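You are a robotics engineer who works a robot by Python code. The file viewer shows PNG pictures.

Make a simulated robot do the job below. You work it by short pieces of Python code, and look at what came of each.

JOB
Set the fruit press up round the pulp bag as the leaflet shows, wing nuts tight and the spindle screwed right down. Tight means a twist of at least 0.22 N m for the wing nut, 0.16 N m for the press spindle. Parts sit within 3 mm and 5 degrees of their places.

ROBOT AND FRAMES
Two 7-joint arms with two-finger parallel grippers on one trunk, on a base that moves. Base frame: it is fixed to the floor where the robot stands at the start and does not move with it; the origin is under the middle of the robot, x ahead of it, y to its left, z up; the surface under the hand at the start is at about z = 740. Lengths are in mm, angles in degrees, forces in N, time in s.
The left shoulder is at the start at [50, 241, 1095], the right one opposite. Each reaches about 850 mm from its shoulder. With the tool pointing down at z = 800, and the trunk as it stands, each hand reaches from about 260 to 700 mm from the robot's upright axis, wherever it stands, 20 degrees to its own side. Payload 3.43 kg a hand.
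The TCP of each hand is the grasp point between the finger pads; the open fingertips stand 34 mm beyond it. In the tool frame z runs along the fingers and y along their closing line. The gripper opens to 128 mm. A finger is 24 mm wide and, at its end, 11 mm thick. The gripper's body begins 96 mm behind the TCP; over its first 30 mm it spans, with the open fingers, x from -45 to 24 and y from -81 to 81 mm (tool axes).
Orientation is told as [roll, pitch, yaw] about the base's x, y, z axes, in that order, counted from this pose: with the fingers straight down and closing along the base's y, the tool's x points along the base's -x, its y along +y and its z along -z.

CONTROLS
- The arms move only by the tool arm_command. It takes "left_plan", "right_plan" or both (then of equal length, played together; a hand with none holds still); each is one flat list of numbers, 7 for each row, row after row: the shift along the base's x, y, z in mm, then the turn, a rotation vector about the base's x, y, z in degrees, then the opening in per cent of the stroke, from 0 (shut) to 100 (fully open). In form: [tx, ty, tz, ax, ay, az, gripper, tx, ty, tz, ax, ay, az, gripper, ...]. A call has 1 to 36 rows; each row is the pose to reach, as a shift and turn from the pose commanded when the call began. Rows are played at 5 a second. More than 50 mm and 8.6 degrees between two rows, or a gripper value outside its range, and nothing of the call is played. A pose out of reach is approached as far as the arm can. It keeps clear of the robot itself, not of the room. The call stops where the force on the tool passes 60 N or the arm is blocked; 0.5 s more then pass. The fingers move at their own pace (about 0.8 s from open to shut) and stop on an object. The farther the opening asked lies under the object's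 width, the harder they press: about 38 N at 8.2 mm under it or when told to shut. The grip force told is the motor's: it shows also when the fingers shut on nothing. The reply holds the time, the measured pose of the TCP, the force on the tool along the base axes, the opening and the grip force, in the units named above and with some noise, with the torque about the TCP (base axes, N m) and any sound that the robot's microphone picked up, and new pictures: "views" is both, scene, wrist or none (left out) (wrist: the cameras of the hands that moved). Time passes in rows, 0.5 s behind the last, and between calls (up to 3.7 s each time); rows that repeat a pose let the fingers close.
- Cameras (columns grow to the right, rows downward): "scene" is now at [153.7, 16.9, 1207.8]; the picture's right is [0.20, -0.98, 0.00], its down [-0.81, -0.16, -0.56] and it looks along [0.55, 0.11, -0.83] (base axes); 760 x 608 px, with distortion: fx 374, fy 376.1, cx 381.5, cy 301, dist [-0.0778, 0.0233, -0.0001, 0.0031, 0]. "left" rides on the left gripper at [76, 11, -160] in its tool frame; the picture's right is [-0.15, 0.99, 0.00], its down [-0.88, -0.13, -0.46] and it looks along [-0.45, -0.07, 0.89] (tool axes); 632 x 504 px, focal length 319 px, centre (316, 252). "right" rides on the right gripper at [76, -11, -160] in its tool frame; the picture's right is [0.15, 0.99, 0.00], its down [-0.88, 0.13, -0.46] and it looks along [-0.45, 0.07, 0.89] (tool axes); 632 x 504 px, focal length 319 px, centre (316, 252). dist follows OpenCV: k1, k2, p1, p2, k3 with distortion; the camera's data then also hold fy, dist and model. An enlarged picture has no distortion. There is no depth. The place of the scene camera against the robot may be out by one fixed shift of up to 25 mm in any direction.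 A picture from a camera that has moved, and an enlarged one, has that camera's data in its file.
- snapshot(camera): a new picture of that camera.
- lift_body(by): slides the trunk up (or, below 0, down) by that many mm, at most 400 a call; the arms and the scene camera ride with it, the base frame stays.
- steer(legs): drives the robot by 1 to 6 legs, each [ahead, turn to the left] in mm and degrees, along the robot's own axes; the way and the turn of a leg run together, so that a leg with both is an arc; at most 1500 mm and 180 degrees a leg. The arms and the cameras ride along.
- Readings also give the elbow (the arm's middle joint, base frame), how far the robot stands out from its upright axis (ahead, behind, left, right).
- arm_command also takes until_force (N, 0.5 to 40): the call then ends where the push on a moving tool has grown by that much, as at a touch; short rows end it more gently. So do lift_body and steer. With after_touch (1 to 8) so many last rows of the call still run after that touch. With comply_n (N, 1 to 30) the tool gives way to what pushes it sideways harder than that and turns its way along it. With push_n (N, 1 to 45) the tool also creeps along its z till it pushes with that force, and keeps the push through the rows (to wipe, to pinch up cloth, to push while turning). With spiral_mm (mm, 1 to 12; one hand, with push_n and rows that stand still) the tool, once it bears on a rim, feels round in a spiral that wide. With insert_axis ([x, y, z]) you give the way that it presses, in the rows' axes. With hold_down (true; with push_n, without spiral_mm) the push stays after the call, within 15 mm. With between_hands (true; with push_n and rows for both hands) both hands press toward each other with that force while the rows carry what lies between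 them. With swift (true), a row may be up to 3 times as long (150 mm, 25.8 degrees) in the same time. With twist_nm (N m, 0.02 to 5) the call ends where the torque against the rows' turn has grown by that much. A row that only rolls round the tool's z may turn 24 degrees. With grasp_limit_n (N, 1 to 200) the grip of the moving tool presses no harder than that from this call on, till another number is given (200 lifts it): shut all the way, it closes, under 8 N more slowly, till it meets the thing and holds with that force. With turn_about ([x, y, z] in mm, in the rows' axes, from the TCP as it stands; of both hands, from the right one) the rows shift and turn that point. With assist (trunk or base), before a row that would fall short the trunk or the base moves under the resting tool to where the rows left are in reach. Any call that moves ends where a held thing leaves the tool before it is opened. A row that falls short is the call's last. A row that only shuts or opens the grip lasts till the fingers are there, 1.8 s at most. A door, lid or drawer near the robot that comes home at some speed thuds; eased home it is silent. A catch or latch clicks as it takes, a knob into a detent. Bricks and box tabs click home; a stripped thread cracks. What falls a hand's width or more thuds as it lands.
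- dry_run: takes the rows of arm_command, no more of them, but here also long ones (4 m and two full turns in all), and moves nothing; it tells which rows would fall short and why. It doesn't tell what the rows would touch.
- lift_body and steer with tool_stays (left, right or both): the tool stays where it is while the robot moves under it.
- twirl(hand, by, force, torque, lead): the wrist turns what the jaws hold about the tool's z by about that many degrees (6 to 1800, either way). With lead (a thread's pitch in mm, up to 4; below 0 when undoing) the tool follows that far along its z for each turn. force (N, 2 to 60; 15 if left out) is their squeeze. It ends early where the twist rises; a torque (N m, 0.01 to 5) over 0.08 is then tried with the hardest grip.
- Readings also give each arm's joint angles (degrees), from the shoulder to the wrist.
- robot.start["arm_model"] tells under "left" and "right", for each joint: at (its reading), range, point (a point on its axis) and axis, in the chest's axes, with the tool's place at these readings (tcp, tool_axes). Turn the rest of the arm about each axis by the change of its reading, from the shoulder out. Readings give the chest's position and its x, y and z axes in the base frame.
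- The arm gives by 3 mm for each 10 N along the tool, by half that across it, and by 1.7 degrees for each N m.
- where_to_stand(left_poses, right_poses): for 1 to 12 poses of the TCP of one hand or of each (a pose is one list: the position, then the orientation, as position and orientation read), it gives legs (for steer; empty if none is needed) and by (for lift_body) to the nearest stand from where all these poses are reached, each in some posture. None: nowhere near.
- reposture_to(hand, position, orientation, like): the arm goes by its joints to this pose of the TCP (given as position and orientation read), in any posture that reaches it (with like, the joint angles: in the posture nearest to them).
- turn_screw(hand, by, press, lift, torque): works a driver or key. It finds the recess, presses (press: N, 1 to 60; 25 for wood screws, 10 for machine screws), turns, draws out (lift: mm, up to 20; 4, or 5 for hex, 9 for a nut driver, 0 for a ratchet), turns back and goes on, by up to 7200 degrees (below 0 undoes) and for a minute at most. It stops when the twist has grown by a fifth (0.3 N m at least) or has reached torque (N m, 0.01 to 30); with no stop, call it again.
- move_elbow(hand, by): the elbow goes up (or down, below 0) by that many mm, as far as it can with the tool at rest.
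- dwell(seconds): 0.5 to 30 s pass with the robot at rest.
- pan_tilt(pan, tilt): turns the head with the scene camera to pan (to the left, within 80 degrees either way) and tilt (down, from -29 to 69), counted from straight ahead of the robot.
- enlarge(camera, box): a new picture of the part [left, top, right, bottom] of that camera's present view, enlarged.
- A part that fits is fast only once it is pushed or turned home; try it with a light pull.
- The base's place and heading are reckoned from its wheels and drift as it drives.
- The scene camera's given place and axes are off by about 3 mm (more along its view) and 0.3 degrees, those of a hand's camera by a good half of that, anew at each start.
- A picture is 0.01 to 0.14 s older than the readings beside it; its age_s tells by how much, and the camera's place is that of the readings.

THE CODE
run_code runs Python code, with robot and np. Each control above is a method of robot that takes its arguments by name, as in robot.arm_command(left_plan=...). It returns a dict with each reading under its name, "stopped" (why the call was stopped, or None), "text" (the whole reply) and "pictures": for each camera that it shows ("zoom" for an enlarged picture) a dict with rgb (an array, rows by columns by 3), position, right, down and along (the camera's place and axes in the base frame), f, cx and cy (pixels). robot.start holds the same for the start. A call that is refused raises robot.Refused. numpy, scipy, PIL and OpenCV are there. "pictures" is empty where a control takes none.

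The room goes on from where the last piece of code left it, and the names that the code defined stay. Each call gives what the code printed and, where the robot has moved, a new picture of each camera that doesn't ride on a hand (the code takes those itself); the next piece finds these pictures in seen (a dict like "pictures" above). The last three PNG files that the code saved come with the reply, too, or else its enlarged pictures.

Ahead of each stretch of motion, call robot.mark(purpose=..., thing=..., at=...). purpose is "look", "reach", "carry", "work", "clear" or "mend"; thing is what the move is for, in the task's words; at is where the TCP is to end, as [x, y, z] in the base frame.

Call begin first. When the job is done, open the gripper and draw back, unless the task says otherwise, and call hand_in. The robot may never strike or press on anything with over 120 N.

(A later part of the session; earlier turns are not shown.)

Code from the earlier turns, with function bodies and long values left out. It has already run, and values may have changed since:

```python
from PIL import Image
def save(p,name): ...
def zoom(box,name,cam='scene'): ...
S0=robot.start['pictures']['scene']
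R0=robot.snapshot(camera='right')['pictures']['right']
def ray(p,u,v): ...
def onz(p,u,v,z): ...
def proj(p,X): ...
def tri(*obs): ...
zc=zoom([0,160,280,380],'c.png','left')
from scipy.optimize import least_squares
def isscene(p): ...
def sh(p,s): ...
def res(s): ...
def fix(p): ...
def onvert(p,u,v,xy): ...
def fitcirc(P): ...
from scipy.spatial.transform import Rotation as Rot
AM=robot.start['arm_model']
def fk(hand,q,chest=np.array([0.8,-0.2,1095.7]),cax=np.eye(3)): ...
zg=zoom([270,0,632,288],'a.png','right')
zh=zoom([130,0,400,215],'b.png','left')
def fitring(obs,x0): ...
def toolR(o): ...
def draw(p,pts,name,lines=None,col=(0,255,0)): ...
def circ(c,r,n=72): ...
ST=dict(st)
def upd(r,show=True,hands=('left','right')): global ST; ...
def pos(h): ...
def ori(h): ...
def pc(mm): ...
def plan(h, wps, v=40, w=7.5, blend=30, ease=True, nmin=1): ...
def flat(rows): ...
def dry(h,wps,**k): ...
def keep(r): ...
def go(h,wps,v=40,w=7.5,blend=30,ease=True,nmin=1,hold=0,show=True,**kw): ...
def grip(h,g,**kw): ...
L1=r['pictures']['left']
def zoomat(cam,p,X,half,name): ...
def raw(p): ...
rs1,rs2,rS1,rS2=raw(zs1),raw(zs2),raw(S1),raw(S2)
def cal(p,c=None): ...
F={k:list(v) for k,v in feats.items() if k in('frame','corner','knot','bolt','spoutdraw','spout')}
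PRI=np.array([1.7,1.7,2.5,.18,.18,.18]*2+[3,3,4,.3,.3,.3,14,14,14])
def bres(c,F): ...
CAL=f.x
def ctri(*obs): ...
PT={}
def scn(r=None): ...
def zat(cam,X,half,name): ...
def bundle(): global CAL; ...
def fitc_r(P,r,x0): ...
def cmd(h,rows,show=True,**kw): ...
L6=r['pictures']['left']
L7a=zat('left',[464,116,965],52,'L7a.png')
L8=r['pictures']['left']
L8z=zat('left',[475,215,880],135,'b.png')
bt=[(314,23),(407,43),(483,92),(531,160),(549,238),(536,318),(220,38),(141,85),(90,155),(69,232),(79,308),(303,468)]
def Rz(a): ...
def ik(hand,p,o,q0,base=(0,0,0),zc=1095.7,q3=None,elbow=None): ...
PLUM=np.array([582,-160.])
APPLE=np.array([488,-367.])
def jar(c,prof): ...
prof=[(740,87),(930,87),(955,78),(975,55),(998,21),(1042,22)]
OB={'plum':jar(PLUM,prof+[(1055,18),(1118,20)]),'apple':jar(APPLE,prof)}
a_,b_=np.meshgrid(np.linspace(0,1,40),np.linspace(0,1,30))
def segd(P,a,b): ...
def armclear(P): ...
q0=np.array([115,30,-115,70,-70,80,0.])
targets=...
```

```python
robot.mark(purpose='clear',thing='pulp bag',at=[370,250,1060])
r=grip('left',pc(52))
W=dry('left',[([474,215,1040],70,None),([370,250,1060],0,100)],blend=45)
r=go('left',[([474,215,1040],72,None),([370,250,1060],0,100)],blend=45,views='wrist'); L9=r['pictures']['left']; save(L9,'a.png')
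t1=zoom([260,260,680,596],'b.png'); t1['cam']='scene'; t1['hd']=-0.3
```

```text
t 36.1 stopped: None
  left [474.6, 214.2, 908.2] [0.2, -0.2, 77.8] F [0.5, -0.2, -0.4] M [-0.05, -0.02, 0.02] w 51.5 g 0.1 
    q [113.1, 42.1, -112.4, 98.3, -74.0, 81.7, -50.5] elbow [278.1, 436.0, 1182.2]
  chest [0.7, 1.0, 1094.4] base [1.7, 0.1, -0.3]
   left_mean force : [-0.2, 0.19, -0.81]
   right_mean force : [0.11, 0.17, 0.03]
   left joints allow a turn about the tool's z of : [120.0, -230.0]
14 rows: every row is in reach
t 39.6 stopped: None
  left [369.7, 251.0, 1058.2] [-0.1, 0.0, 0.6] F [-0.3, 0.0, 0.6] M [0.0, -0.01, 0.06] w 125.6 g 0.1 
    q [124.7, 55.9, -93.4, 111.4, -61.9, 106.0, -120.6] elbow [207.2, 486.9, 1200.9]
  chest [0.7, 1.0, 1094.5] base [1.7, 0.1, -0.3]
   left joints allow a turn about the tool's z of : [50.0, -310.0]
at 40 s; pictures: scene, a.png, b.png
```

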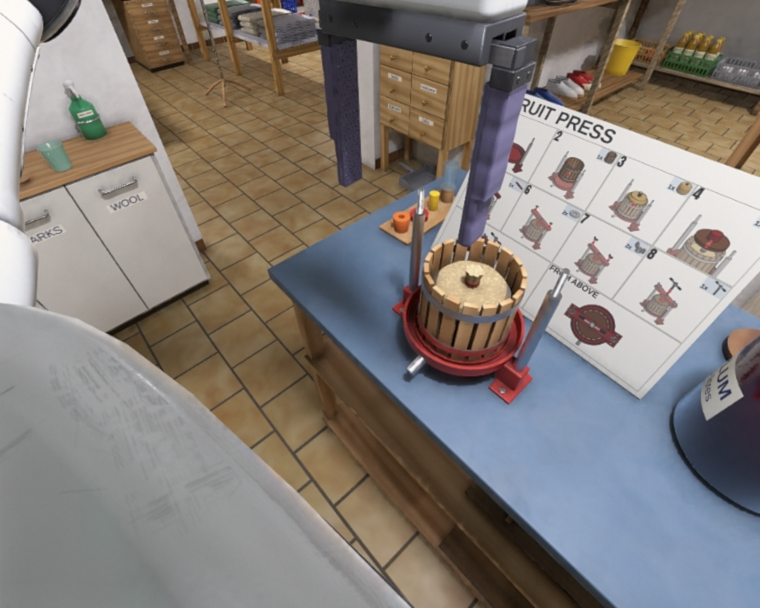

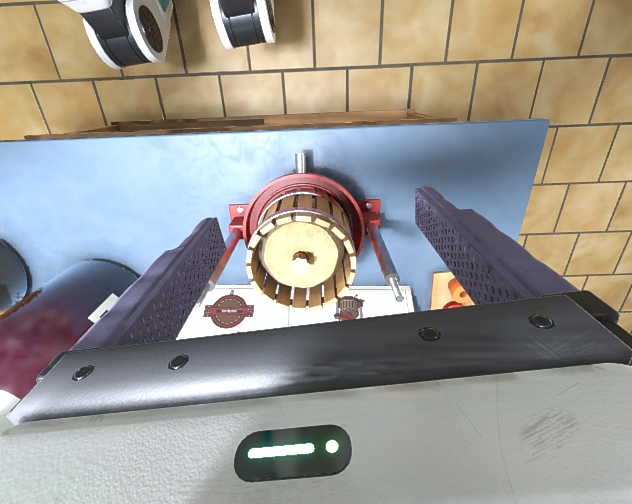

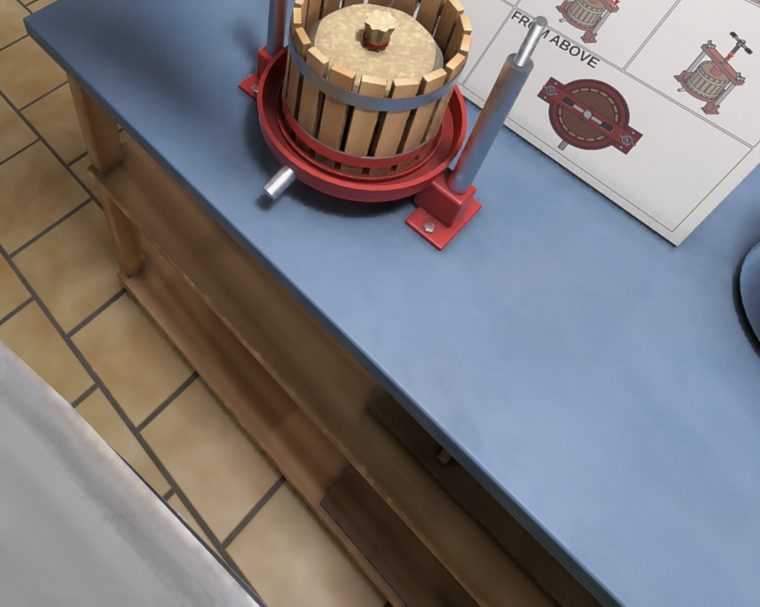

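```python
print('mid shelf L',ctri((t1,89,168),(L9,458,119),(zg,503,372)))
print('low shelf L',ctri((t1,119,274),(L9,409,110),(zg,393,316)))
print('mid shelf R',ctri((L9,25,136),(R0,186,125)))
print('knee R outer',ctri((zh,168,158),(zg,70,155),(L9,112,68),(S0,505,552)))
print('knee R inner',ctri((zh,255,144),(zg,137,165),(L9,160,62),(S0,445,542)))
print('knee L inner',ctri((zh,400,117),(zg,248,184),(L9,226,49),(S0,360,520)))
print('knee L outer',ctri((zh,486,102),(zg,310,194),(L9,270,43),(S0,308,510)))
robot.mark(purpose='reach',thing='pressure plate',at=[750,-165,805])
r=upd(robot.lift_body(by=125)); print(r['stands out'],r['trunk travel left (down, up)'])
L10=robot.snapshot(camera='left')['pictures']['left'];L10['cam']='left'; save(L10,'a.png')
R1=robot.snapshot(camera='right')['pictures']['right'];R1['cam']='right'; save(R1,'b.png')
```

```text
mid shelf L (array([401.57, 570.86, 428.03]), [1.4747769442042058, 0.26141745551250334, 1.2323943157960955])
low shelf L (array([392.95, 542.02, 121.16]), [8.888072712635305, 5.5920179800006045, 3.8696868068937014])
mid shelf R (array([ 310.63, -492.97,  369.77]), [14.5611560192722, 14.561156019272191])
knee R outer (array([ 192.23, -179.44,  414.23]), [5.201481292408549, 3.0015062612984313, 0.2267519131804784, 6.039273814176731])
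knee R inner (array([191.15, -81.41, 387.98]), [3.2285867181337733, 3.113337509249833, 1.7546257843486788, 1.9332092367680407])
knee L inner (array([192.69,  80.31, 416.11]), [3.379151992800235, 3.5549123453981855, 2.3954604773697645, 1.4879019320341298])
knee L outer (array([192.12, 175.87, 411.3 ]), [3.6892482964684703, 3.8820729419868476, 4.588402237106631, 7.801908903617625])
t 41.6 stopped: None
  left [369.2, 251.2, 1182.1] [-0.1, 0.1, 0.6] F [0.3, 0.0, -0.7] M [0.02, 0.04, 0.0] w 125.6 g 0.0 
    q [125.4, 56.0, -94.5, 111.5, -61.8, 105.5, -120.9] elbow [207.2, 486.9, 1328.9]
  right [261.9, -154.6, 1257.5] [0.0, 0.0, 0.0] F [0.0, 0.0, -0.1] M [0.04, -0.01, 0.03] w 127.6 g 0.1 
    q [-13.0, 142.3, 60.7, 116.2, -29.2, 91.5, -117.2] elbow [118.2, -416.5, 1466.5]
  chest [0.1, -0.9, 1218.9] base [1.7, 0.1, -0.3]
[417.0, 280.0, 550.0, 486.0] [-391.0, 10.0]
at 42 s; pictures: scene, a.png, b.png
```

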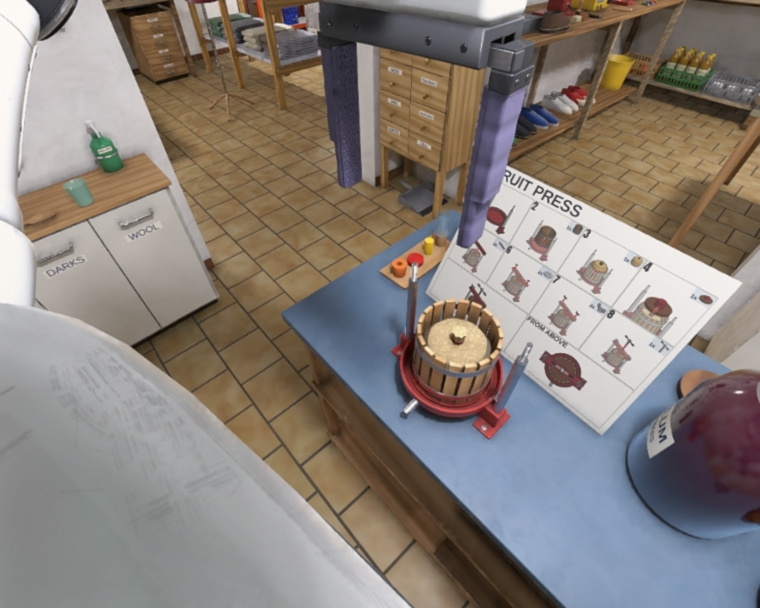

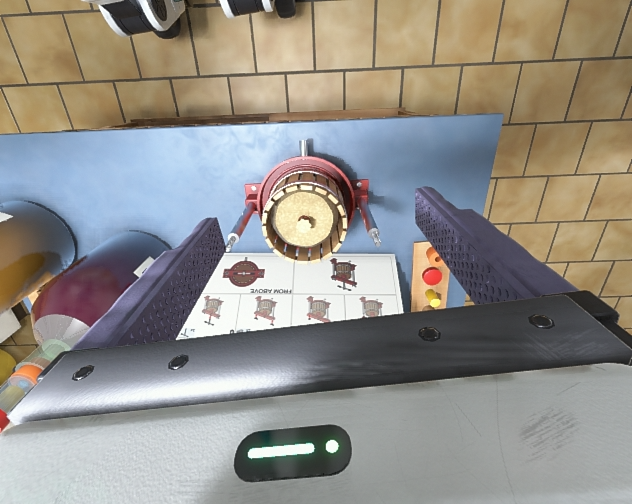

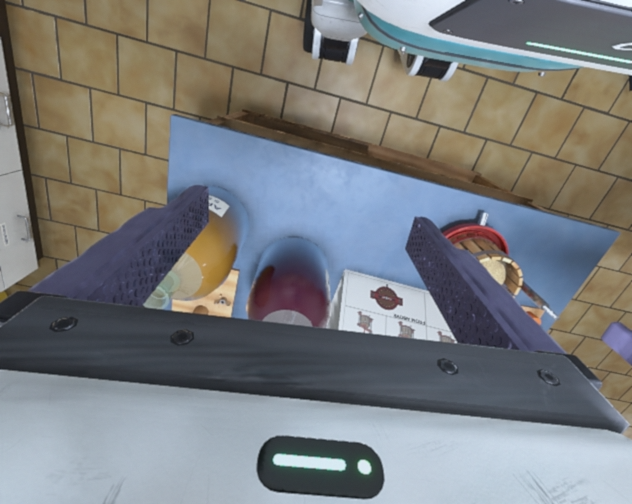

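```python
print('knee R outer',ctri((L10,118,37),(R1,313,57)))
g1=zoom([280,0,480,160],'a.png','right');g1['cam']='right'
g2=zoom([140,200,340,360],'b.png','right');g2['cam']='right'
targets={'plate':([750,-165,800],-150),'beam':([740,-265,790],-150),'washer':([657,-360,785],-150),'nut':([640,-430,790],-150),'spindle':([737,-388,880],-150),'studL':([484,313,1030],-130),'ctr':([475,215,1110],-130),'ctrlow':([475,215,930],-130),'studR':([465,115,990],-130),'hi':([560,-200,1230],-150)}
for base,zc_ in [((95,26,30),1219),((107,24,25),1219)]:
    print(base,zc_)
    for k,(p,y) in targets.items():
        q,P,e=ik('right',np.array(p),y,q0,base,zc_,q3=-130)
        print('  ',k,round(e),q.round(),P[3].round(),armclear(P))
```

```text
knee R outer (array([ 119.61, -185.15,  451.17]), [5.920962905655827, 5.920962905655834])
(95, 26, 30) 1219
   plate 0 [  91.   58. -130.   69.  -74.   54.    5.] [ 539. -292. 1209.] {'plum': 27, 'apple': 130, 'leaf': 68}
   beam 0 [  89.   69. -130.   68.  -72.   52.   -7.] [ 510. -341. 1204.] {'plum': 84, 'apple': 90, 'leaf': 162}
   washer 0 [  91.   90. -130.   81.  -83.   51.  -11.] [ 428. -418. 1206.] {'plum': 106, 'apple': 33, 'leaf': 262}
   nut 0 [  91.   96. -130.   76.  -79.   52.  -24.] [ 399. -435. 1206.] {'plum': 166, 'apple': 40, 'leaf': 334}
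   spindle 0 [ 106.   84. -130.   63.  -77.   69.  -24.] [ 455. -399. 1219.] {'plum': 174, 'apple': 104, 'leaf': 301}
   studL 0 [ 122.  -10. -130.   70.  -40.   67.   36.] [ 453.   32. 1369.] {'plum': 241, 'apple': 293, 'leaf': 340}
   ctr 0 [ 140.    5. -130.   93.  -36.   67.   37.] [ 446.  -66. 1449.] {'plum': 256, 'apple': 293, 'leaf': 395}
   ctrlow 0 [ 115.    6. -130.   97.  -64.   53.   53.] [ 515.  -28. 1338.] {'plum': 194, 'apple': 292, 'leaf': 278}
   studR 0 [ 128.   23. -130.  120.  -67.   56.   56.] [ 519. -133. 1387.] {'plum': 198, 'apple': 286, 'leaf': 308}
   hi 38 [ 170.   72. -137.  106.  -61.  115.   31.] [ 433. -393. 1323.] {'plum': 242, 'apple': 222, 'leaf': 434}
(107, 24, 25) 1219
   plate 0 [  90.   51. -130.   68.  -72.   54.    6.] [ 540. -295. 1208.] {'plum': 29, 'apple': 128, 'leaf': 68}
   beam 0 [  89.   62. -130.   67.  -72.   53.   -6.] [ 511. -347. 1203.] {'plum': 87, 'apple': 90, 'leaf': 162}
   washer 0 [  91.   83. -130.   82.  -84.   51.   -8.] [ 431. -429. 1207.] {'plum': 106, 'apple': 34, 'leaf': 262}
   nut 0 [  91.   90. -130.   77.  -80.   52.  -21.] [ 400. -447. 1206.] {'plum': 166, 'apple': 43, 'leaf': 334}
   spindle 0 [ 103.   77. -130.   64.  -75.   67.  -22.] [ 458. -408. 1226.] {'plum': 179, 'apple': 110, 'leaf': 301}
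   studL 0 [ 122.  -18. -130.   63.  -36.   68.   33.] [ 438.   32. 1362.] {'plum': 244, 'apple': 287, 'leaf': 340}
   ctr 0 [ 141.   -2. -130.   89.  -30.   66.   32.] [ 426.  -62. 1452.] {'plum': 264, 'apple': 287, 'leaf': 395}
   ctrlow 0 [ 116.   -2. -130.   93.  -59.   52.   50.] [ 499.  -28. 1342.] {'plum': 201, 'apple': 287, 'leaf': 278}
   studR 0 [ 129.   14. -130.  116.  -61.   53.   53.] [ 502. -127. 1401.] {'plum': 209, 'apple': 285, 'leaf': 308}
   hi 0 [ 170.   71. -134.  107.  -59.  115.   29.] [ 407. -420. 1330.] {'plum': 261, 'apple': 230, 'leaf': 460}
at 42 s; pictures: a.png, b.png
```

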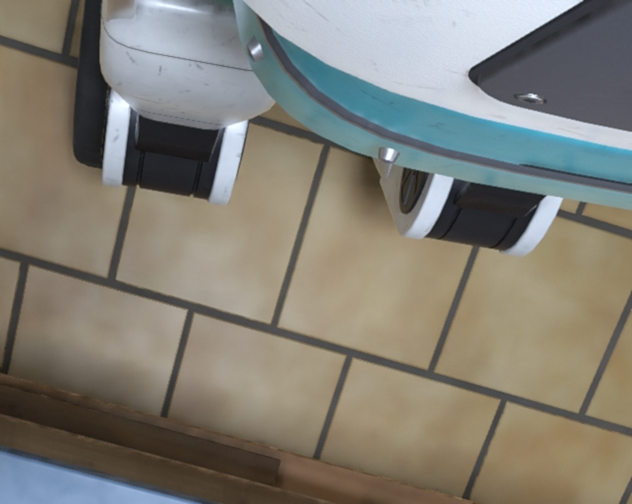

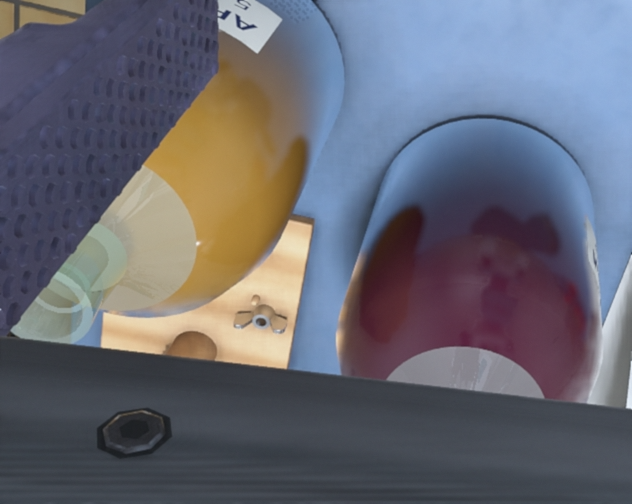

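```python
T=np.array([437.8,446.6,849.7]);Rt=toolR([0,0,78.2]);c2=cal(rS2)
for n,(u,v),h in [('rail1',(288,204),96),('rail2',(369,169),96),('rail back',(274,188),96),('w1',(270,160),150),('w2',(284,180),150),('w3',(370,146),150),('cam',(345,152),180),('camR',(356,150),180)]:
    print(n,Rt.T@(onz(c2,u,v,T[2]+h)-T))
def jarlines(c,prof): return [circ([c[0],c[1],z],r_) for z,r_ in prof]
PLUM=np.array([583,-166.]);APPLE=np.array([490,-370.])
prof=[(740,85),(930,85),(955,76),(975,55),(998,21),(1042,22)]
ls=jarlines(PLUM,prof+[(1115,18)])+jarlines(APPLE,prof)
draw(cal(S0),None,'a.png',ls);draw(cal(rS1),None,'b.png',ls);draw(cal(g2),None,'c.png',ls)
print('plum base',fitcirc([onz(cal(L6),u,v,740) for u,v in [(150,106),(175,132),(192,165),(195,195),(187,225)]]+[onz(cal(g2),u,v,740) for u,v in [(385,168),(420,132),(480,115),(540,130),(580,170)]]+[onz(cal(S0),u,v,740) for u,v in [(499,258),(511,291),(555,311),(580,307)]]))
qa=np.array(ST['right_joint angles'])
qb,P,e=ik('right',np.array([240,-500,1160]),-110,np.array([150,85,-130,100,-70,110,-60.]),(1.7,0,0),1219); print(qb,e,P[3])
for t in np.linspace(0,1,9):
    P,tc,A=fk('right',qa+(qb-qa)*t,np.array([0,0,1219.])); print(round(t,2),tc.round(),A[:,2],P[3].round())
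```

```text
rail1 [ 17.9   64.71 -96.  ]
rail2 [  8.52 -70.94 -96.  ]
rail back [-30.17  62.56 -96.  ]
w1 [  -2.89   68.24 -150.  ]
w2 [  52.    75.6 -150. ]
w3 [  43.68  -49.95 -150.  ]
cam [  91.43   15.49 -180.  ]
camR [  94.9     3.51 -180.  ]
plum base (array([ 581.11, -161.8 ]), np.float64(84.93636634181459), array([ 1.58,  0.39,  0.45,  0.43,  4.2 ,  1.56,  1.47,  1.39,  0.33,
       -2.02, -3.22,  0.02, -2.07, -4.91]))
[ 70.47 109.05 -40.5  114.04 -70.14 115.   -57.81] 0.0006539771961169272 [ -26.99 -538.44 1263.09]
0.0 [ 263. -155. 1256.] [ 0.  0. -1.] [ 117. -417. 1466.]
0.12 [ 283. -218. 1270.] [ 0.09 -0.05 -1.  ] [  74. -437. 1459.]
0.25 [ 288. -282. 1279.] [ 0.14 -0.08 -0.99] [  36. -456. 1443.]
0.38 [ 281. -342. 1279.] [ 0.16 -0.09 -0.98] [   3. -474. 1419.]
0.5 [ 269. -395. 1269.] [ 0.15 -0.09 -0.98] [ -21. -491. 1390.]
0.62 [ 255. -437. 1248.] [ 0.13 -0.07 -0.99] [ -36. -506. 1357.]
0.75 [ 244. -468. 1221.] [ 0.1  -0.04 -0.99] [ -42. -519. 1323.]
0.88 [ 239. -488. 1190.] [ 0.05 -0.01 -1.  ] [ -40. -530. 1291.]
1.0 [ 238. -500. 1160.] [ 0.  0. -1.] [ -29. -538. 1263.]
at 42 s; pictures: a.png, b.png, c.png
```

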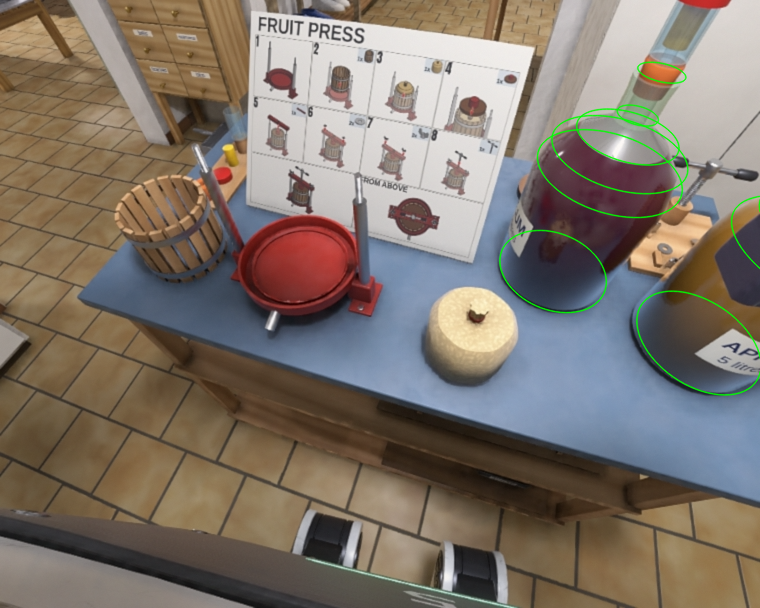

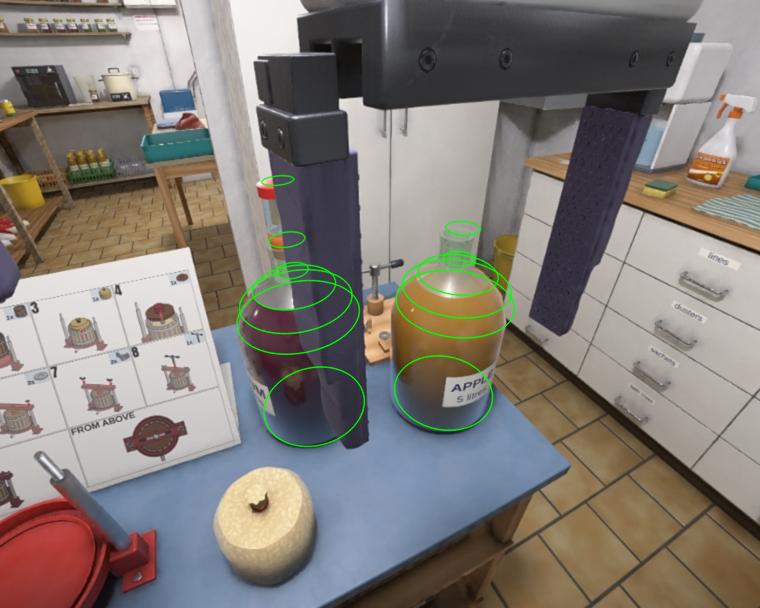

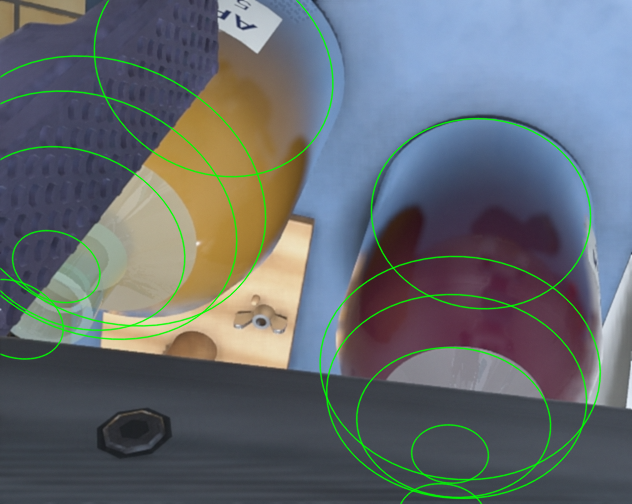

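```python
PLUM=np.array([581,-160.]);APPLE=np.array([488,-364.])
prof=[(740,86),(910,86),(935,80),(955,70),(975,50),(998,21),(1042,22)]
OB['plum']=jar(PLUM,prof+[(1055,18),(1118,20)]);OB['apple']=jar(APPLE,prof)
base=(112,25,25)
for tgt,yaw in [([640,0,1190],-120),([660,-60,1200],-120)]:
    qb,P,e=ik('right',np.array(tgt),yaw,np.array([145,45,-120,80,-50,105,0.]),base,1219,q3=-120); print(qb,e,P[3])
    for t in np.linspace(0,1,9):
        P,tc,A=fk('right',qa+(qb-qa)*t,np.array([112,25,1219.]),Rz(25).T); print(round(t,2),tc.round(),A[:,2],P[3].round())
```

```text
[ 136.37   39.71 -120.     88.08  -56.22   94.25    5.26] 2.878955925741981e-05 [ 499.93 -264.01 1392.73]
0.0 [ 415.   -4. 1256.] [-0.  0. -1.] [ 394. -303. 1466.]
0.12 [ 483.  -70. 1292.] [ 0.06  0.23 -0.97] [ 353. -384. 1426.]
0.25 [ 527. -134. 1294.] [ 0.07  0.45 -0.89] [ 338. -439. 1358.]
0.38 [ 561. -160. 1265.] [ 0.01  0.63 -0.78] [ 356. -460. 1285.]
0.5 [ 586. -135. 1227.] [-0.12  0.72 -0.69] [ 401. -448. 1232.]
0.62 [ 597.  -76. 1199.] [-0.26  0.68 -0.69] [ 459. -411. 1218.]
0.75 [ 598.  -16. 1181.] [-0.32  0.53 -0.78] [ 506. -360. 1247.]
0.88 [ 606.   15. 1172.] [-0.24  0.29 -0.93] [ 523. -308. 1312.]
1.0 [ 640.   -0. 1190.] [-0. -0. -1.] [ 500. -264. 1393.]
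[ 137.93   47.48 -120.     87.22  -59.94   99.37   -1.21] 2.416350147714457e-05 [ 492.59 -302.81 1377.29]
0.0 [ 415.   -4. 1256.] [-0.  0. -1.] [ 394. -303. 1466.]
0.12 [ 484.  -72. 1293.] [ 0.07  0.2  -0.98] [ 350. -381. 1430.]
0.25 [ 527. -142. 1297.] [ 0.1   0.41 -0.91] [ 331. -436. 1366.]
0.38 [ 560. -178. 1267.] [ 0.05  0.58 -0.82] [ 344. -461. 1296.]
0.5 [ 587. -165. 1227.] [-0.06  0.67 -0.74] [ 384. -456. 1242.]
0.62 [ 606. -118. 1196.] [-0.19  0.65 -0.74] [ 438. -427. 1223.]
0.75 [ 616.  -67. 1178.] [-0.26  0.52 -0.82] [ 485. -384. 1245.]
0.88 [ 630.  -41. 1175.] [-0.19  0.29 -0.94] [ 508. -340. 1302.]
1.0 [ 660.  -60. 1200.] [-0. -0. -1.] [ 493. -303. 1377.]
at 42 s; pictures: none, as the robot has not moved
```

```python
robot.mark(purpose='reach',thing='pressure plate',at=[750,-165,805])
r=upd(robot.steer(legs=[[115,25]])); print(r['stands out']); S10=scn(r); save(S10,'a.png')
print(ST['chest axes'])
```

```text
t 45.8 stopped: stopped in leg 1: the robot was blocked (the scanner: something stands in the base's way); the commanded pose is now the measured one
  left [364.7, 325.8, 1183.2] [0.0, -0.1, 12.0] F [-0.3, 0.4, 0.2] M [0.0, -0.04, -0.03] w 125.6 g 0.1 
    q [125.5, 55.9, -94.5, 111.4, -61.8, 105.5, -120.9] elbow [154.2, 521.8, 1328.9]
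  right [339.2, -92.8, 1257.3] [0.0, 0.0, 11.7] F [0.1, 0.5, 0.0] M [-0.03, 0.0, 0.0] w 127.6 g 0.0 
    q [-13.0, 142.3, 60.7, 116.2, -29.2, 91.6, -117.2] elbow [254.3, -380.3, 1467.5]
  chest [53.2, 6.4, 1219.7] base [51.1, 8.6, 11.6]
   stops so far : 1
   stopped in leg 1 : the robot was blocked (the scanner: something stands in the base's way); the commanded pose is now the measured one
[417.0, 280.0, 550.0, 486.0]
[[0.9794, 0.2018, 0.0], [-0.2018, 0.9794, 0.0], [0.0, 0.0, 1.0]]
at 46 s; pictures: scene, a.png
```

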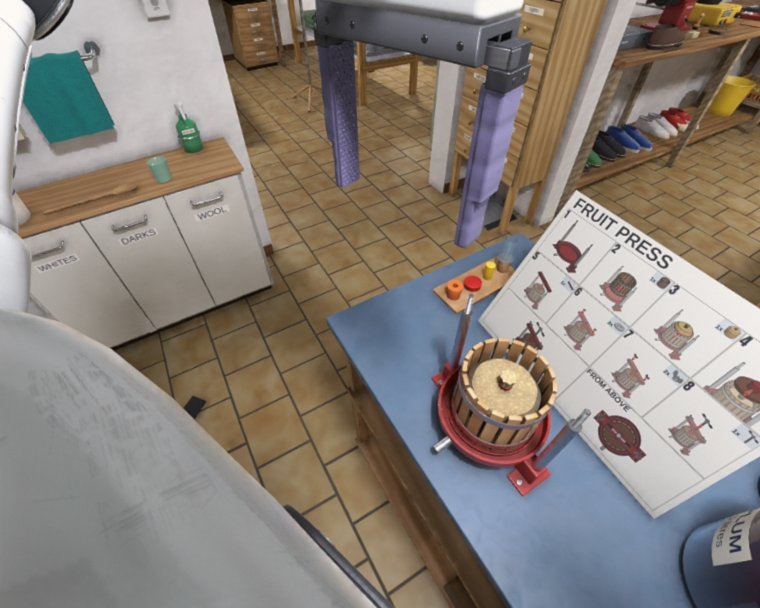

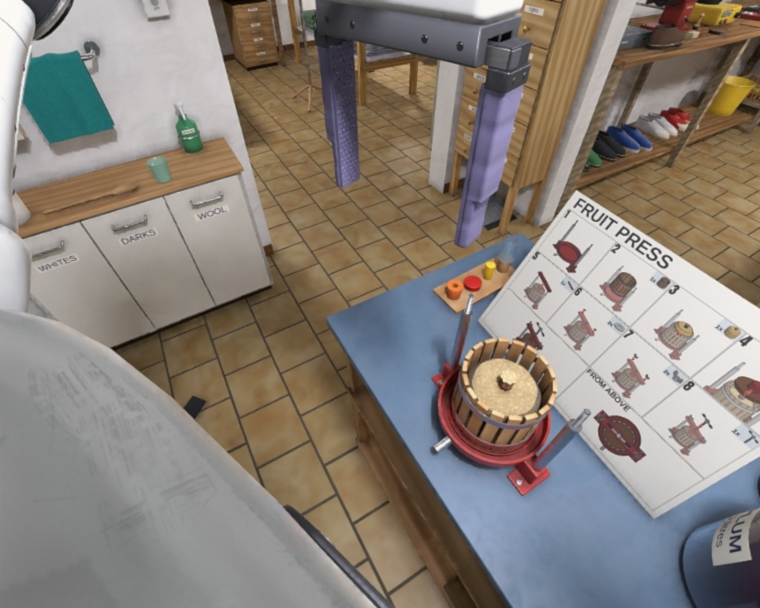

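```python
bx,by,_=ST['robot x, y, heading']; bx,by=ST['chest position'][:2]
def scan(p,y,base,zc_=1219,q3s=(-147,-135,-120,-105,-90,-70),q0=np.array([115,50,-125,70,-70,70,0.])):
    out=[]
    for q3 in q3s:
        q,P,e=ik('right',np.array(p),y,q0,base,zc_,q3=q3); q0=q
        out.append((round(e),q.round().astype(int).tolist(),P[3].round().astype(int).tolist(),min(armclear(P).values())))
    return out
for hd in (32,40):
    print('heading',hd)
    for k in ('plate','washer','nut','spindle','studL'):
        p,y=targets[k]
        for o in scan(p,y,(bx,by,hd),q3s=(-147,-135,-120,-100)): print('  ',k,o)
    for p in ([660,-360,1080],[690,-160,1080],[600,20,1080]):
        for o in scan(p,-150,(bx,by,hd),q3s=(-147,-120,-90)): print('  ',p,o)
```

```text
heading 32
   plate (0, [94, 48, -147, 56, -50, 50, -6], [525, -246, 1218], 5)
   plate (0, [90, 51, -135, 56, -61, 54, -3], [520, -262, 1204], 8)
   plate (0, [83, 55, -120, 56, -72, 59, -1], [514, -276, 1186], 12)
   plate (0, [73, 57, -100, 56, -84, 65, 1], [506, -288, 1161], 16)
   washer (0, [103, 83, -147, 74, -73, 49, -14], [431, -403, 1214], 35)
   washer (0, [93, 84, -135, 74, -76, 51, -14], [426, -407, 1208], 32)
   washer (0, [81, 85, -120, 74, -78, 52, -13], [422, -410, 1202], 29)
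   washer (0, [63, 86, -100, 74, -80, 54, -13], [418, -413, 1196], 27)
   nut (0, [106, 90, -147, 69, -72, 52, -26], [398, -428, 1205], 39)
   nut (0, [94, 90, -135, 69, -72, 52, -26], [399, -428, 1206], 40)
   nut (0, [78, 90, -120, 69, -72, 52, -26], [399, -427, 1206], 40)
   nut (0, [58, 90, -100, 69, -72, 52, -26], [399, -427, 1206], 40)
   spindle (0, [109, 74, -147, 52, -60, 65, -30], [461, -371, 1235], 113)
   spindle (0, [103, 76, -135, 52, -66, 67, -29], [457, -376, 1225], 107)
   spindle (0, [93, 78, -120, 52, -72, 70, -28], [453, -381, 1214], 100)
   spindle (0, [79, 79, -100, 52, -79, 73, -27], [449, -385, 1201], 91)
   studL (0, [123, -16, -147, 58, -21, 67, 22], [389, 46, 1366], 277)
   studL (0, [119, -11, -135, 58, -36, 70, 29], [417, 33, 1351], 260)
   studL (0, [112, -5, -120, 58, -54, 77, 35], [444, 20, 1323], 233)
   studL (0, [101, -1, -100, 58, -75, 87, 40], [467, 13, 1275], 196)
   [660, -360, 1080] (1, [166, 97, -140, 82, -101, 115, -11], [395, -429, 1193], 131)
   [660, -360, 1080] (0, [143, 95, -120, 82, -97, 112, -11], [390, -433, 1206], 144)
   [660, -360, 1080] (0, [110, 94, -90, 82, -94, 109, -10], [386, -436, 1218], 156)
   [690, -160, 1080] (0, [144, 63, -147, 85, -68, 86, 12], [455, -346, 1331], 162)
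   [690, -160, 1080] (0, [126, 70, -120, 85, -78, 95, 15], [464, -356, 1284], 150)
   [690, -160, 1080] (0, [104, 72, -90, 85, -87, 103, 16], [472, -355, 1246], 135)
   [600, 20, 1080] (0, [141, 37, -147, 97, -51, 70, 35], [463, -232, 1407], 196)
   [600, 20, 1080] (0, [125, 49, -120, 97, -68, 85, 44], [497, -262, 1335], 165)
   [600, 20, 1080] (0, [103, 53, -90, 97, -81, 99, 47], [516, -264, 1265], 119)
heading 40
   plate (0, [99, 63, -147, 65, -60, 49, -2], [536, -259, 1225], 16)
   plate (0, [93, 67, -135, 65, -68, 53, 0], [530, -272, 1211], 17)
   plate (0, [84, 69, -120, 65, -75, 57, 2], [524, -283, 1195], 18)
   plate (0, [71, 71, -100, 65, -83, 62, 3], [517, -293, 1176], 21)
   washer (0, [118, 104, -147, 77, -90, 59, -14], [403, -411, 1173], 14)
   washer (0, [97, 99, -135, 77, -81, 53, -15], [420, -403, 1201], 28)
   washer (0, [77, 97, -120, 77, -76, 49, -16], [429, -397, 1214], 34)
   washer (0, [53, 96, -100, 77, -72, 46, -17], [437, -392, 1223], 39)
   nut (0, [122, 114, -140, 70, -95, 67, -27], [365, -424, 1147], 16)
   nut (0, [99, 105, -135, 70, -79, 55, -28], [391, -420, 1194], 33)
   nut (0, [72, 101, -120, 70, -66, 48, -31], [413, -409, 1222], 43)
   nut (0, [45, 99, -100, 70, -56, 43, -34], [428, -398, 1237], 48)
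   spindle (0, [128, 94, -147, 56, -81, 73, -27], [448, -382, 1200], 91)
   spindle (0, [114, 93, -135, 56, -79, 72, -28], [450, -380, 1206], 94)
   spindle (0, [97, 92, -120, 56, -77, 71, -28], [451, -380, 1210], 97)
   spindle (0, [76, 92, -100, 56, -76, 70, -28], [453, -379, 1213], 99)
   studL (0, [127, -5, -147, 71, -26, 62, 28], [418, 48, 1391], 266)
   studL (0, [122, 2, -135, 71, -42, 67, 36], [451, 33, 1370], 248)
   studL (0, [114, 8, -120, 71, -58, 75, 43], [482, 20, 1334], 220)
   studL (0, [102, 12, -100, 71, -77, 87, 48], [506, 13, 1279], 181)
   [660, -360, 1080] (2, [115, 107, -88, 86, -100, 115, -13], [392, -419, 1190], 126)
   [660, -360, 1080] (1, [115, 107, -88, 86, -100, 115, -13], [392, -419, 1191], 127)
   [660, -360, 1080] (0, [114, 107, -87, 85, -99, 115, -13], [392, -419, 1192], 129)
   [690, -160, 1080] (0, [158, 82, -147, 92, -83, 100, 16], [470, -358, 1261], 141)
   [690, -160, 1080] (0, [134, 85, -120, 92, -86, 104, 16], [474, -356, 1243], 134)
   [690, -160, 1080] (0, [106, 85, -90, 92, -88, 106, 16], [477, -354, 1231], 129)
   [600, 20, 1080] (0, [147, 54, -147, 105, -62, 78, 42], [494, -256, 1372], 182)
   [600, 20, 1080] (0, [128, 63, -120, 105, -73, 90, 48], [518, -269, 1308], 148)
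   [600, 20, 1080] (0, [104, 66, -90, 105, -81, 101, 50], [531, -266, 1255], 110)
at 46 s; pictures: none, as the robot has not moved
```

```python
r=upd(robot.steer(legs=[[0,22.5]])); print(r['stands out']); S10=scn(r)
def basenow(): 
    c=ST['chest position']; a=ST['chest axes'][0]; return (c[0],c[1],np.degrees(np.arctan2(a[1],a[0]))),c[2]
base,zc_=basenow(); print(base,zc_)
qb,P,e=ik('right',np.array([640,0,1200]),-170,np.array([140,50,-120,80,-50,105,50.]),base,zc_,q3=-125); print(qb,e,P[3])
for t in np.linspace(0,1,9):
    P,tc,A=fk('right',qa+(qb-qa)*t,np.array([base[0],base[1],zc_]),Rz(base[2]).T); print(round(t,2),tc.round(),A[:,2],P[3].round())
```

```text
t 47.5 stopped: None
  left [218.4, 420.9, 1182.4] [-0.1, 0.1, 34.5] F [0.3, -0.3, -0.1] M [0.01, -0.01, 0.01] w 125.6 g 0.0 
    q [125.4, 55.9, -94.4, 111.3, -61.9, 105.5, -121.0] elbow [-48.4, 527.6, 1328.0]
  right [356.5, 24.4, 1257.4] [0.0, 0.0, 34.0] F [0.3, -1.3, -0.8] M [0.01, 0.03, 0.0] w 127.6 g 0.0 
    q [-13.0, 142.3, 60.7, 116.2, -29.2, 91.6, -117.2] elbow [385.4, -274.5, 1468.2]
  chest [53.5, 6.2, 1219.7] base [51.9, 3.7, 33.9]
   stops so far : 1
[417.0, 280.0, 549.0, 486.0]
(53.5, 6.2, np.float64(34.06351617283025)) 1219.7
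[ 138.33   45.55 -125.     80.28  -59.24   98.22   50.77] 1.40543049317326e-05 [ 480.63 -249.37 1382.99]
0.0 [ 358.   25. 1256.] [-0.  0. -1.] [ 384. -274. 1467.]
0.12 [ 440.  -31. 1296.] [ 0.03  0.23 -0.97] [ 353. -358. 1430.]
0.25 [ 499.  -95. 1300.] [ 0.02  0.44 -0.9 ] [ 344. -416. 1364.]
0.38 [ 541. -127. 1267.] [-0.05  0.61 -0.79] [ 362. -437. 1293.]
0.5 [ 569. -108. 1223.] [-0.18  0.68 -0.71] [ 402. -423. 1240.]
0.62 [ 582.  -55. 1187.] [-0.3   0.63 -0.71] [ 451. -383. 1222.]
0.75 [ 586.   -2. 1167.] [-0.35  0.48 -0.8 ] [ 491. -332. 1247.]
0.88 [ 601.   22. 1166.] [-0.25  0.26 -0.93] [ 504. -284. 1306.]
1.0 [ 640.   -0. 1200.] [-0. -0. -1.] [ 481. -249. 1383.]
at 47 s; pictures: scene
```

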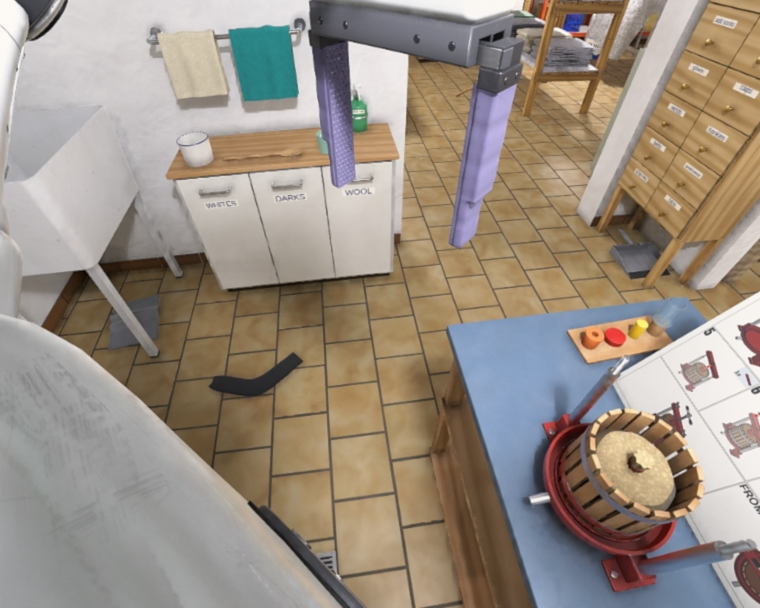

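```python
try:
    r=upd(robot.reposture_to(hand='right',position=[640,0,1205],orientation=[0,0,-170],like=[float(x) for x in qb]),hands=('right',))
    r=upd(robot.pan_tilt(pan=-28,tilt=48),show=False); S11=scn(r)
    R2=robot.snapshot(camera='right')['pictures']['right'];R2['cam']='right';R2['T']=pos('right');R2['R']=toolR(ori('right')); save(R2,'b.png')
except robot.Refused as e: print('refused',e)
```

```text
t 53.1 stopped: None
  right [641.1, 1.7, 1205.3] [0.1, -0.1, -169.9] F [0.4, -0.2, 1.0] M [0.01, 0.0, 0.03] w 127.6 g 0.1 
    q [136.7, 45.6, -121.9, 78.9, -60.5, 100.2, 50.9] elbow [481.8, -250.5, 1378.5]
  chest [52.6, 6.4, 1221.0] base [51.9, 3.7, 33.9]
   stops so far : 1
at 55 s; pictures: scene, b.png
```

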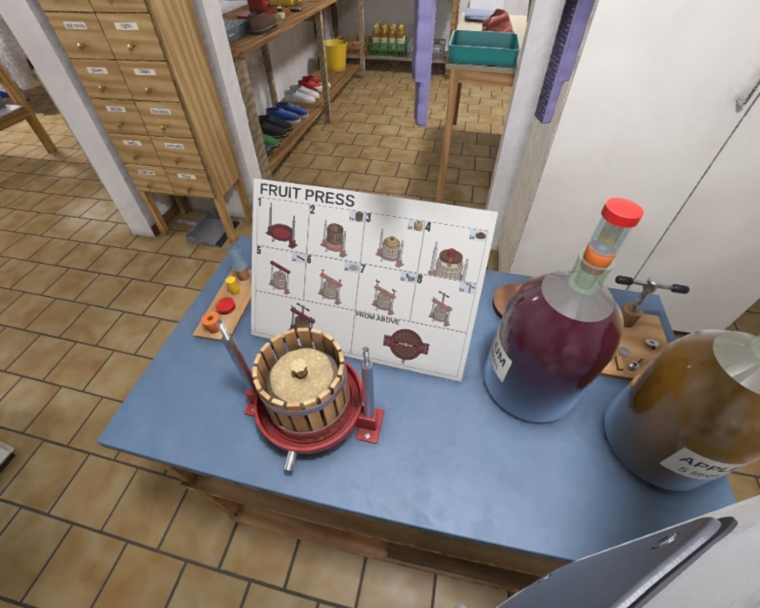

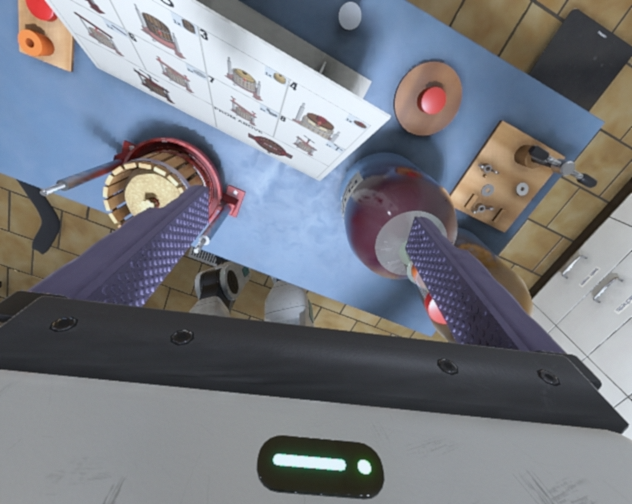

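```python
R2b=zoom([440,110,610,245],'a.png','right');R2b['cam']='right'
Image.fromarray(S0['rgb']).crop((340,370,700,560)).resize((1080,570),Image.LANCZOS).point(lambda x:min(255,int((x/255)**0.55*255))).save('b.png')
z=zoom([330,460,600,608],'c.png'); Image.fromarray(z['rgb']).point(lambda x:min(255,int((x/255)**0.55*255))).save('c.png')
```

```text
at 55 s; pictures: a.png, b.png, c.png
```

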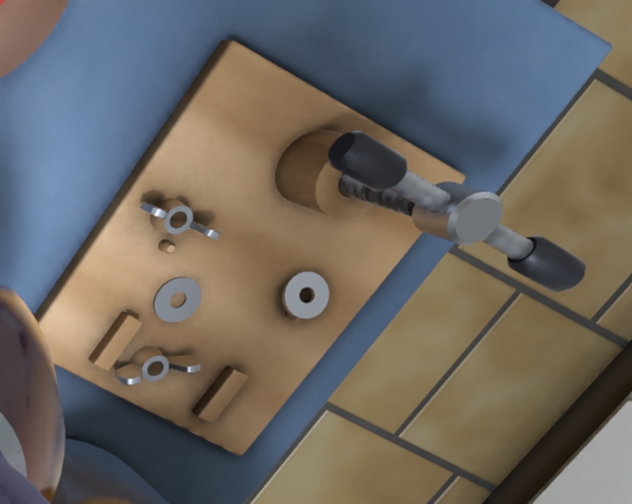

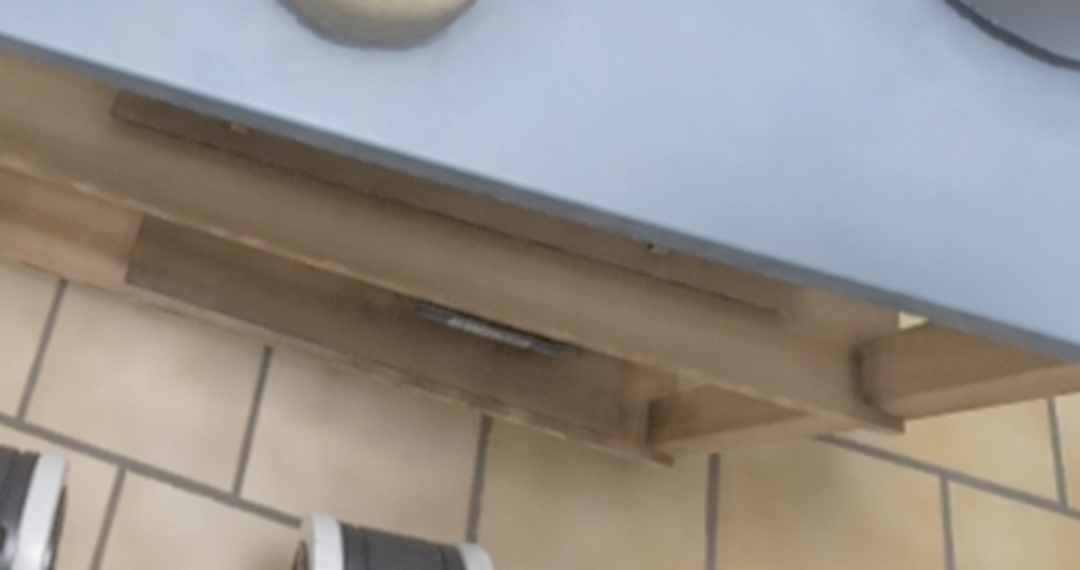

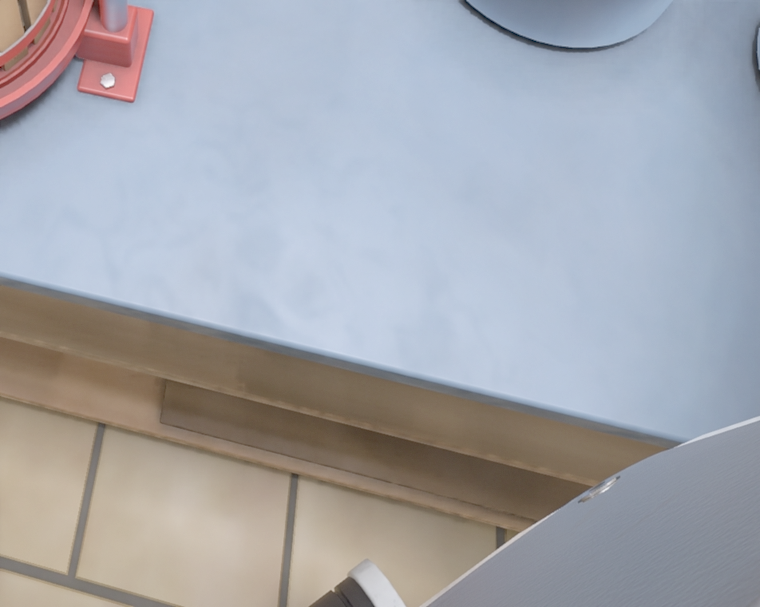

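```python
for u,v in [(377,408),(599,474),(419,412),(559,452)]: print(onz(cal(S0),u,v,440))
print(ctri((S0,419,412),(t1,445,457)),ctri((S0,377,408),(t1,366,408)))
sA=zat('scene',[470,215,900],95,'a.png')
rA=zat('right',[750,-165,780],75,'b.png')
rB=zoom([35,130,255,270],'c.png','right');rB['cam']='right'
```

```text
[401.17  91.56 440.  ]
[ 352.82 -354.61  440.  ]
[409.8    4.37 440.  ]
[ 381.2  -279.45  440.  ]
(array([392.46,   6.02, 494.31]), [0.7147882268701536, 0.7147882268702146]) (array([391.79,  89.51, 461.75]), [2.2737130207173495, 2.273713020717278])
at 55 s; pictures: a.png, b.png, c.png
```

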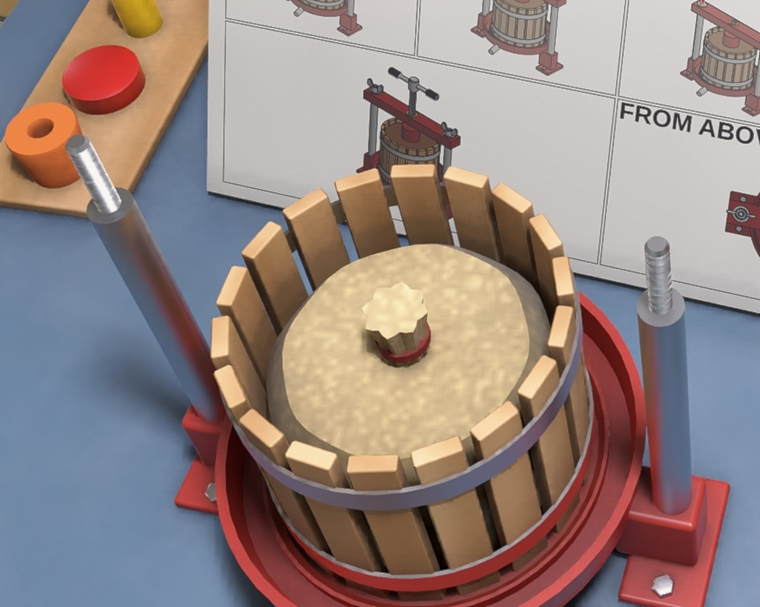

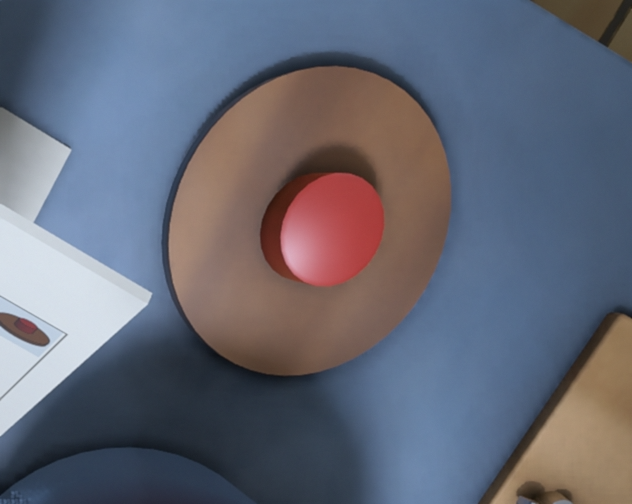

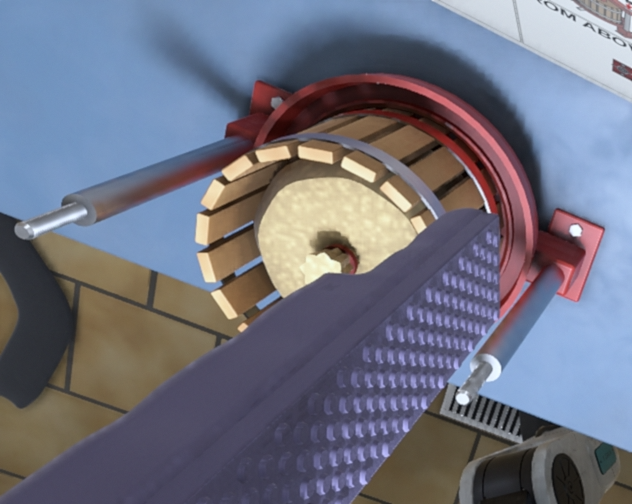

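```python
EPOCH=1
for p in (sA,rA,rB,R2,R2b,S11): p['ep']=1
CAL=np.r_[CAL[:21],np.zeros(3),np.zeros(3)]   # + extra scene shift for epoch 1, + epoch0->1 (dx,dy,dyaw)
PRI=np.r_[PRI[:21],4,4,3,6,6,0.6]
def cal(p,c=None):
    c=CAL if c is None else c
    i={'left':0,'right':6,'scene':12}[p['cam']]
    A=np.array([p['right'],p['down'],p['along']],float).T
    U,_,Vt=np.linalg.svd(A);A=U@Vt
    q=dict(p); o=np.array(p['position'])+A@c[i:i+3]
    ep=p.get('ep',0)
    if i==12: o=o+Rz(p['hd'])@c[18:21]+(c[21:24] if ep else 0)
    A=A@Rot.from_rotvec(c[i+3:i+6],degrees=True).as_matrix()
    if ep==0: Q=Rz(c[26]); o=Q@o+np.r_[c[24:26],0]; A=Q@A
    q['position']=o; q['right'],q['down'],q['along']=A.T
    return q
def tag(p,cam):
    p['cam']=cam;p['ep']=EPOCH;p['hd']=ST['robot x, y, heading'][2]
    if cam!='scene': p['T']=pos(cam);p['R']=toolR(ori(cam))
    return p
def snap(cam,name=None):
    p=tag(robot.snapshot(camera=cam)['pictures'][cam],cam)
    if name: save(p,name)
    return p
def keep(r):
    for c,p in r.get('pictures',{}).items(): tag(p,c)
def zat(cam,X,half,name):
    p=snap(cam); return tag(zoomat(cam,cal(p),X,half,name),cam)
def zbox(cam,box,name): return tag(zoom(box,name,cam),cam)
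F['studR']+=[(sA,657,246),(rB,462,398)]
F['studL']+=[(sA,78,144),(rB,21,231)]
F['shR']+=[(sA,661,304),(rB,486,368)]
F['shL']+=[(sA,110,205),(rB,78,211)]
F['bolt']+=[(sA,663,585)]
F['lfBL']+=[(sA,224,182)]
F['lfM']+=[(sA,599,264),(rB,522,41)]
F['corner']+=[(S11,460,380),(R2,321,179)]
F['knot2']=[(sA,395,309),(rB,322,268)]
F['bolt2']=[(L7a,329,369),(L8,266,69),(rB,575,231)]
F['lfTR']=[(rA,147,305),(S11,497,212),(S0,535,46)]
F['bossA']=[(rA,332,229),(L1,41.5,270)]
bundle()
print('plate',fitcirc([onz(cal(rA),u,v,755) for u,v in [(335,66),(169,235),(290,375),(452,195),(225,112),(415,102),(405,318),(198,328)]])[:2])
print('boss',fitcirc([onz(cal(rA),u,v,PT['bossA'][2]) for u,v in [(340,172),(281,235),(325,286),(384,220)]])[:2])
print('leaf support',onz(cal(rA),71,150,740),onz(cal(rA),71,150,900), onz(cal(R2),349,15,760))
print('airlock',ctri((S11,623,208),(R2,436,311)))
```

```text
[[-0.48, -0.04, -1.39], [-0.23, -0.23, 0.02], [1.17, 0.98, 1.92], [0.04, 0.05, -0.02], [-0.56, 2.74, -1.55], [0.06, -0.32, 0.24], [4.76, 9.47, -0.8], [7.01, 2.04, 0.22], [1.84, 2.97, -0.11]]
frame [569.95 -27.1  752.07] [0.24 0.04 0.28]
corner [566.81 -34.55 743.6 ] [0.67 0.39 1.22 0.88 1.88 1.75]
knot [409.6  -32.62 850.44] [0.22 0.42 0.54 0.38]
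bolt [446.48 120.85 749.79] [0.21 0.2  0.47 0.54 1.44 1.18 0.44 1.07 0.53]
spout [371.23 228.61 776.38] [0.81 1.84 0.49 1.65]
spoutdraw [586.1   72.77 756.63] [0.56 0.78 0.6 ]
studR [467.84 117.85 964.55] [1.25 0.23 0.18 1.02 0.71 0.56 0.45 0.29]
studL [488.61 316.44 965.29] [0.57 0.38 0.83 0.28 0.42]
shR [467.7  117.85 929.33] [1.2  0.53 0.29 0.85 1.02 0.49 0.63 0.53]
shL [488.39 316.3  930.16] [0.5  0.42 0.55 0.58 0.22]
boltL [467.91 320.56 748.18] [1.36 0.68 0.87]
lfBL [629.7  371.82 751.88] [1.27 2.26 2.56 0.34]
lfM [599.25 172.26 753.76] [1.12 0.35 1.39 0.64 0.54]
knot2 [478.69 217.64 894.29] [0.08 0.08]
bolt2 [489.63 116.33 750.07] [0.58 0.86 0.76]
lfTR [ 710.45  -57.1  1008.71] [0.17 0.96 0.84]
bossA [ 757.52 -165.76  785.48] [0.71 0.71]
plate (array([ 757.84, -166.04]), np.float64(57.04527961655832))
boss (array([ 757.54, -165.38]), np.float64(19.9475643438393))
leaf support [753.46 -64.45 740.  ] [742.77 -41.8  900.  ] [824.5    7.12 760.  ]
airlock (array([ 567.93, -149.72, 1117.03]), [3.418575394474446, 3.418575394474373])
at 55 s; pictures: none, as the robot has not moved
```

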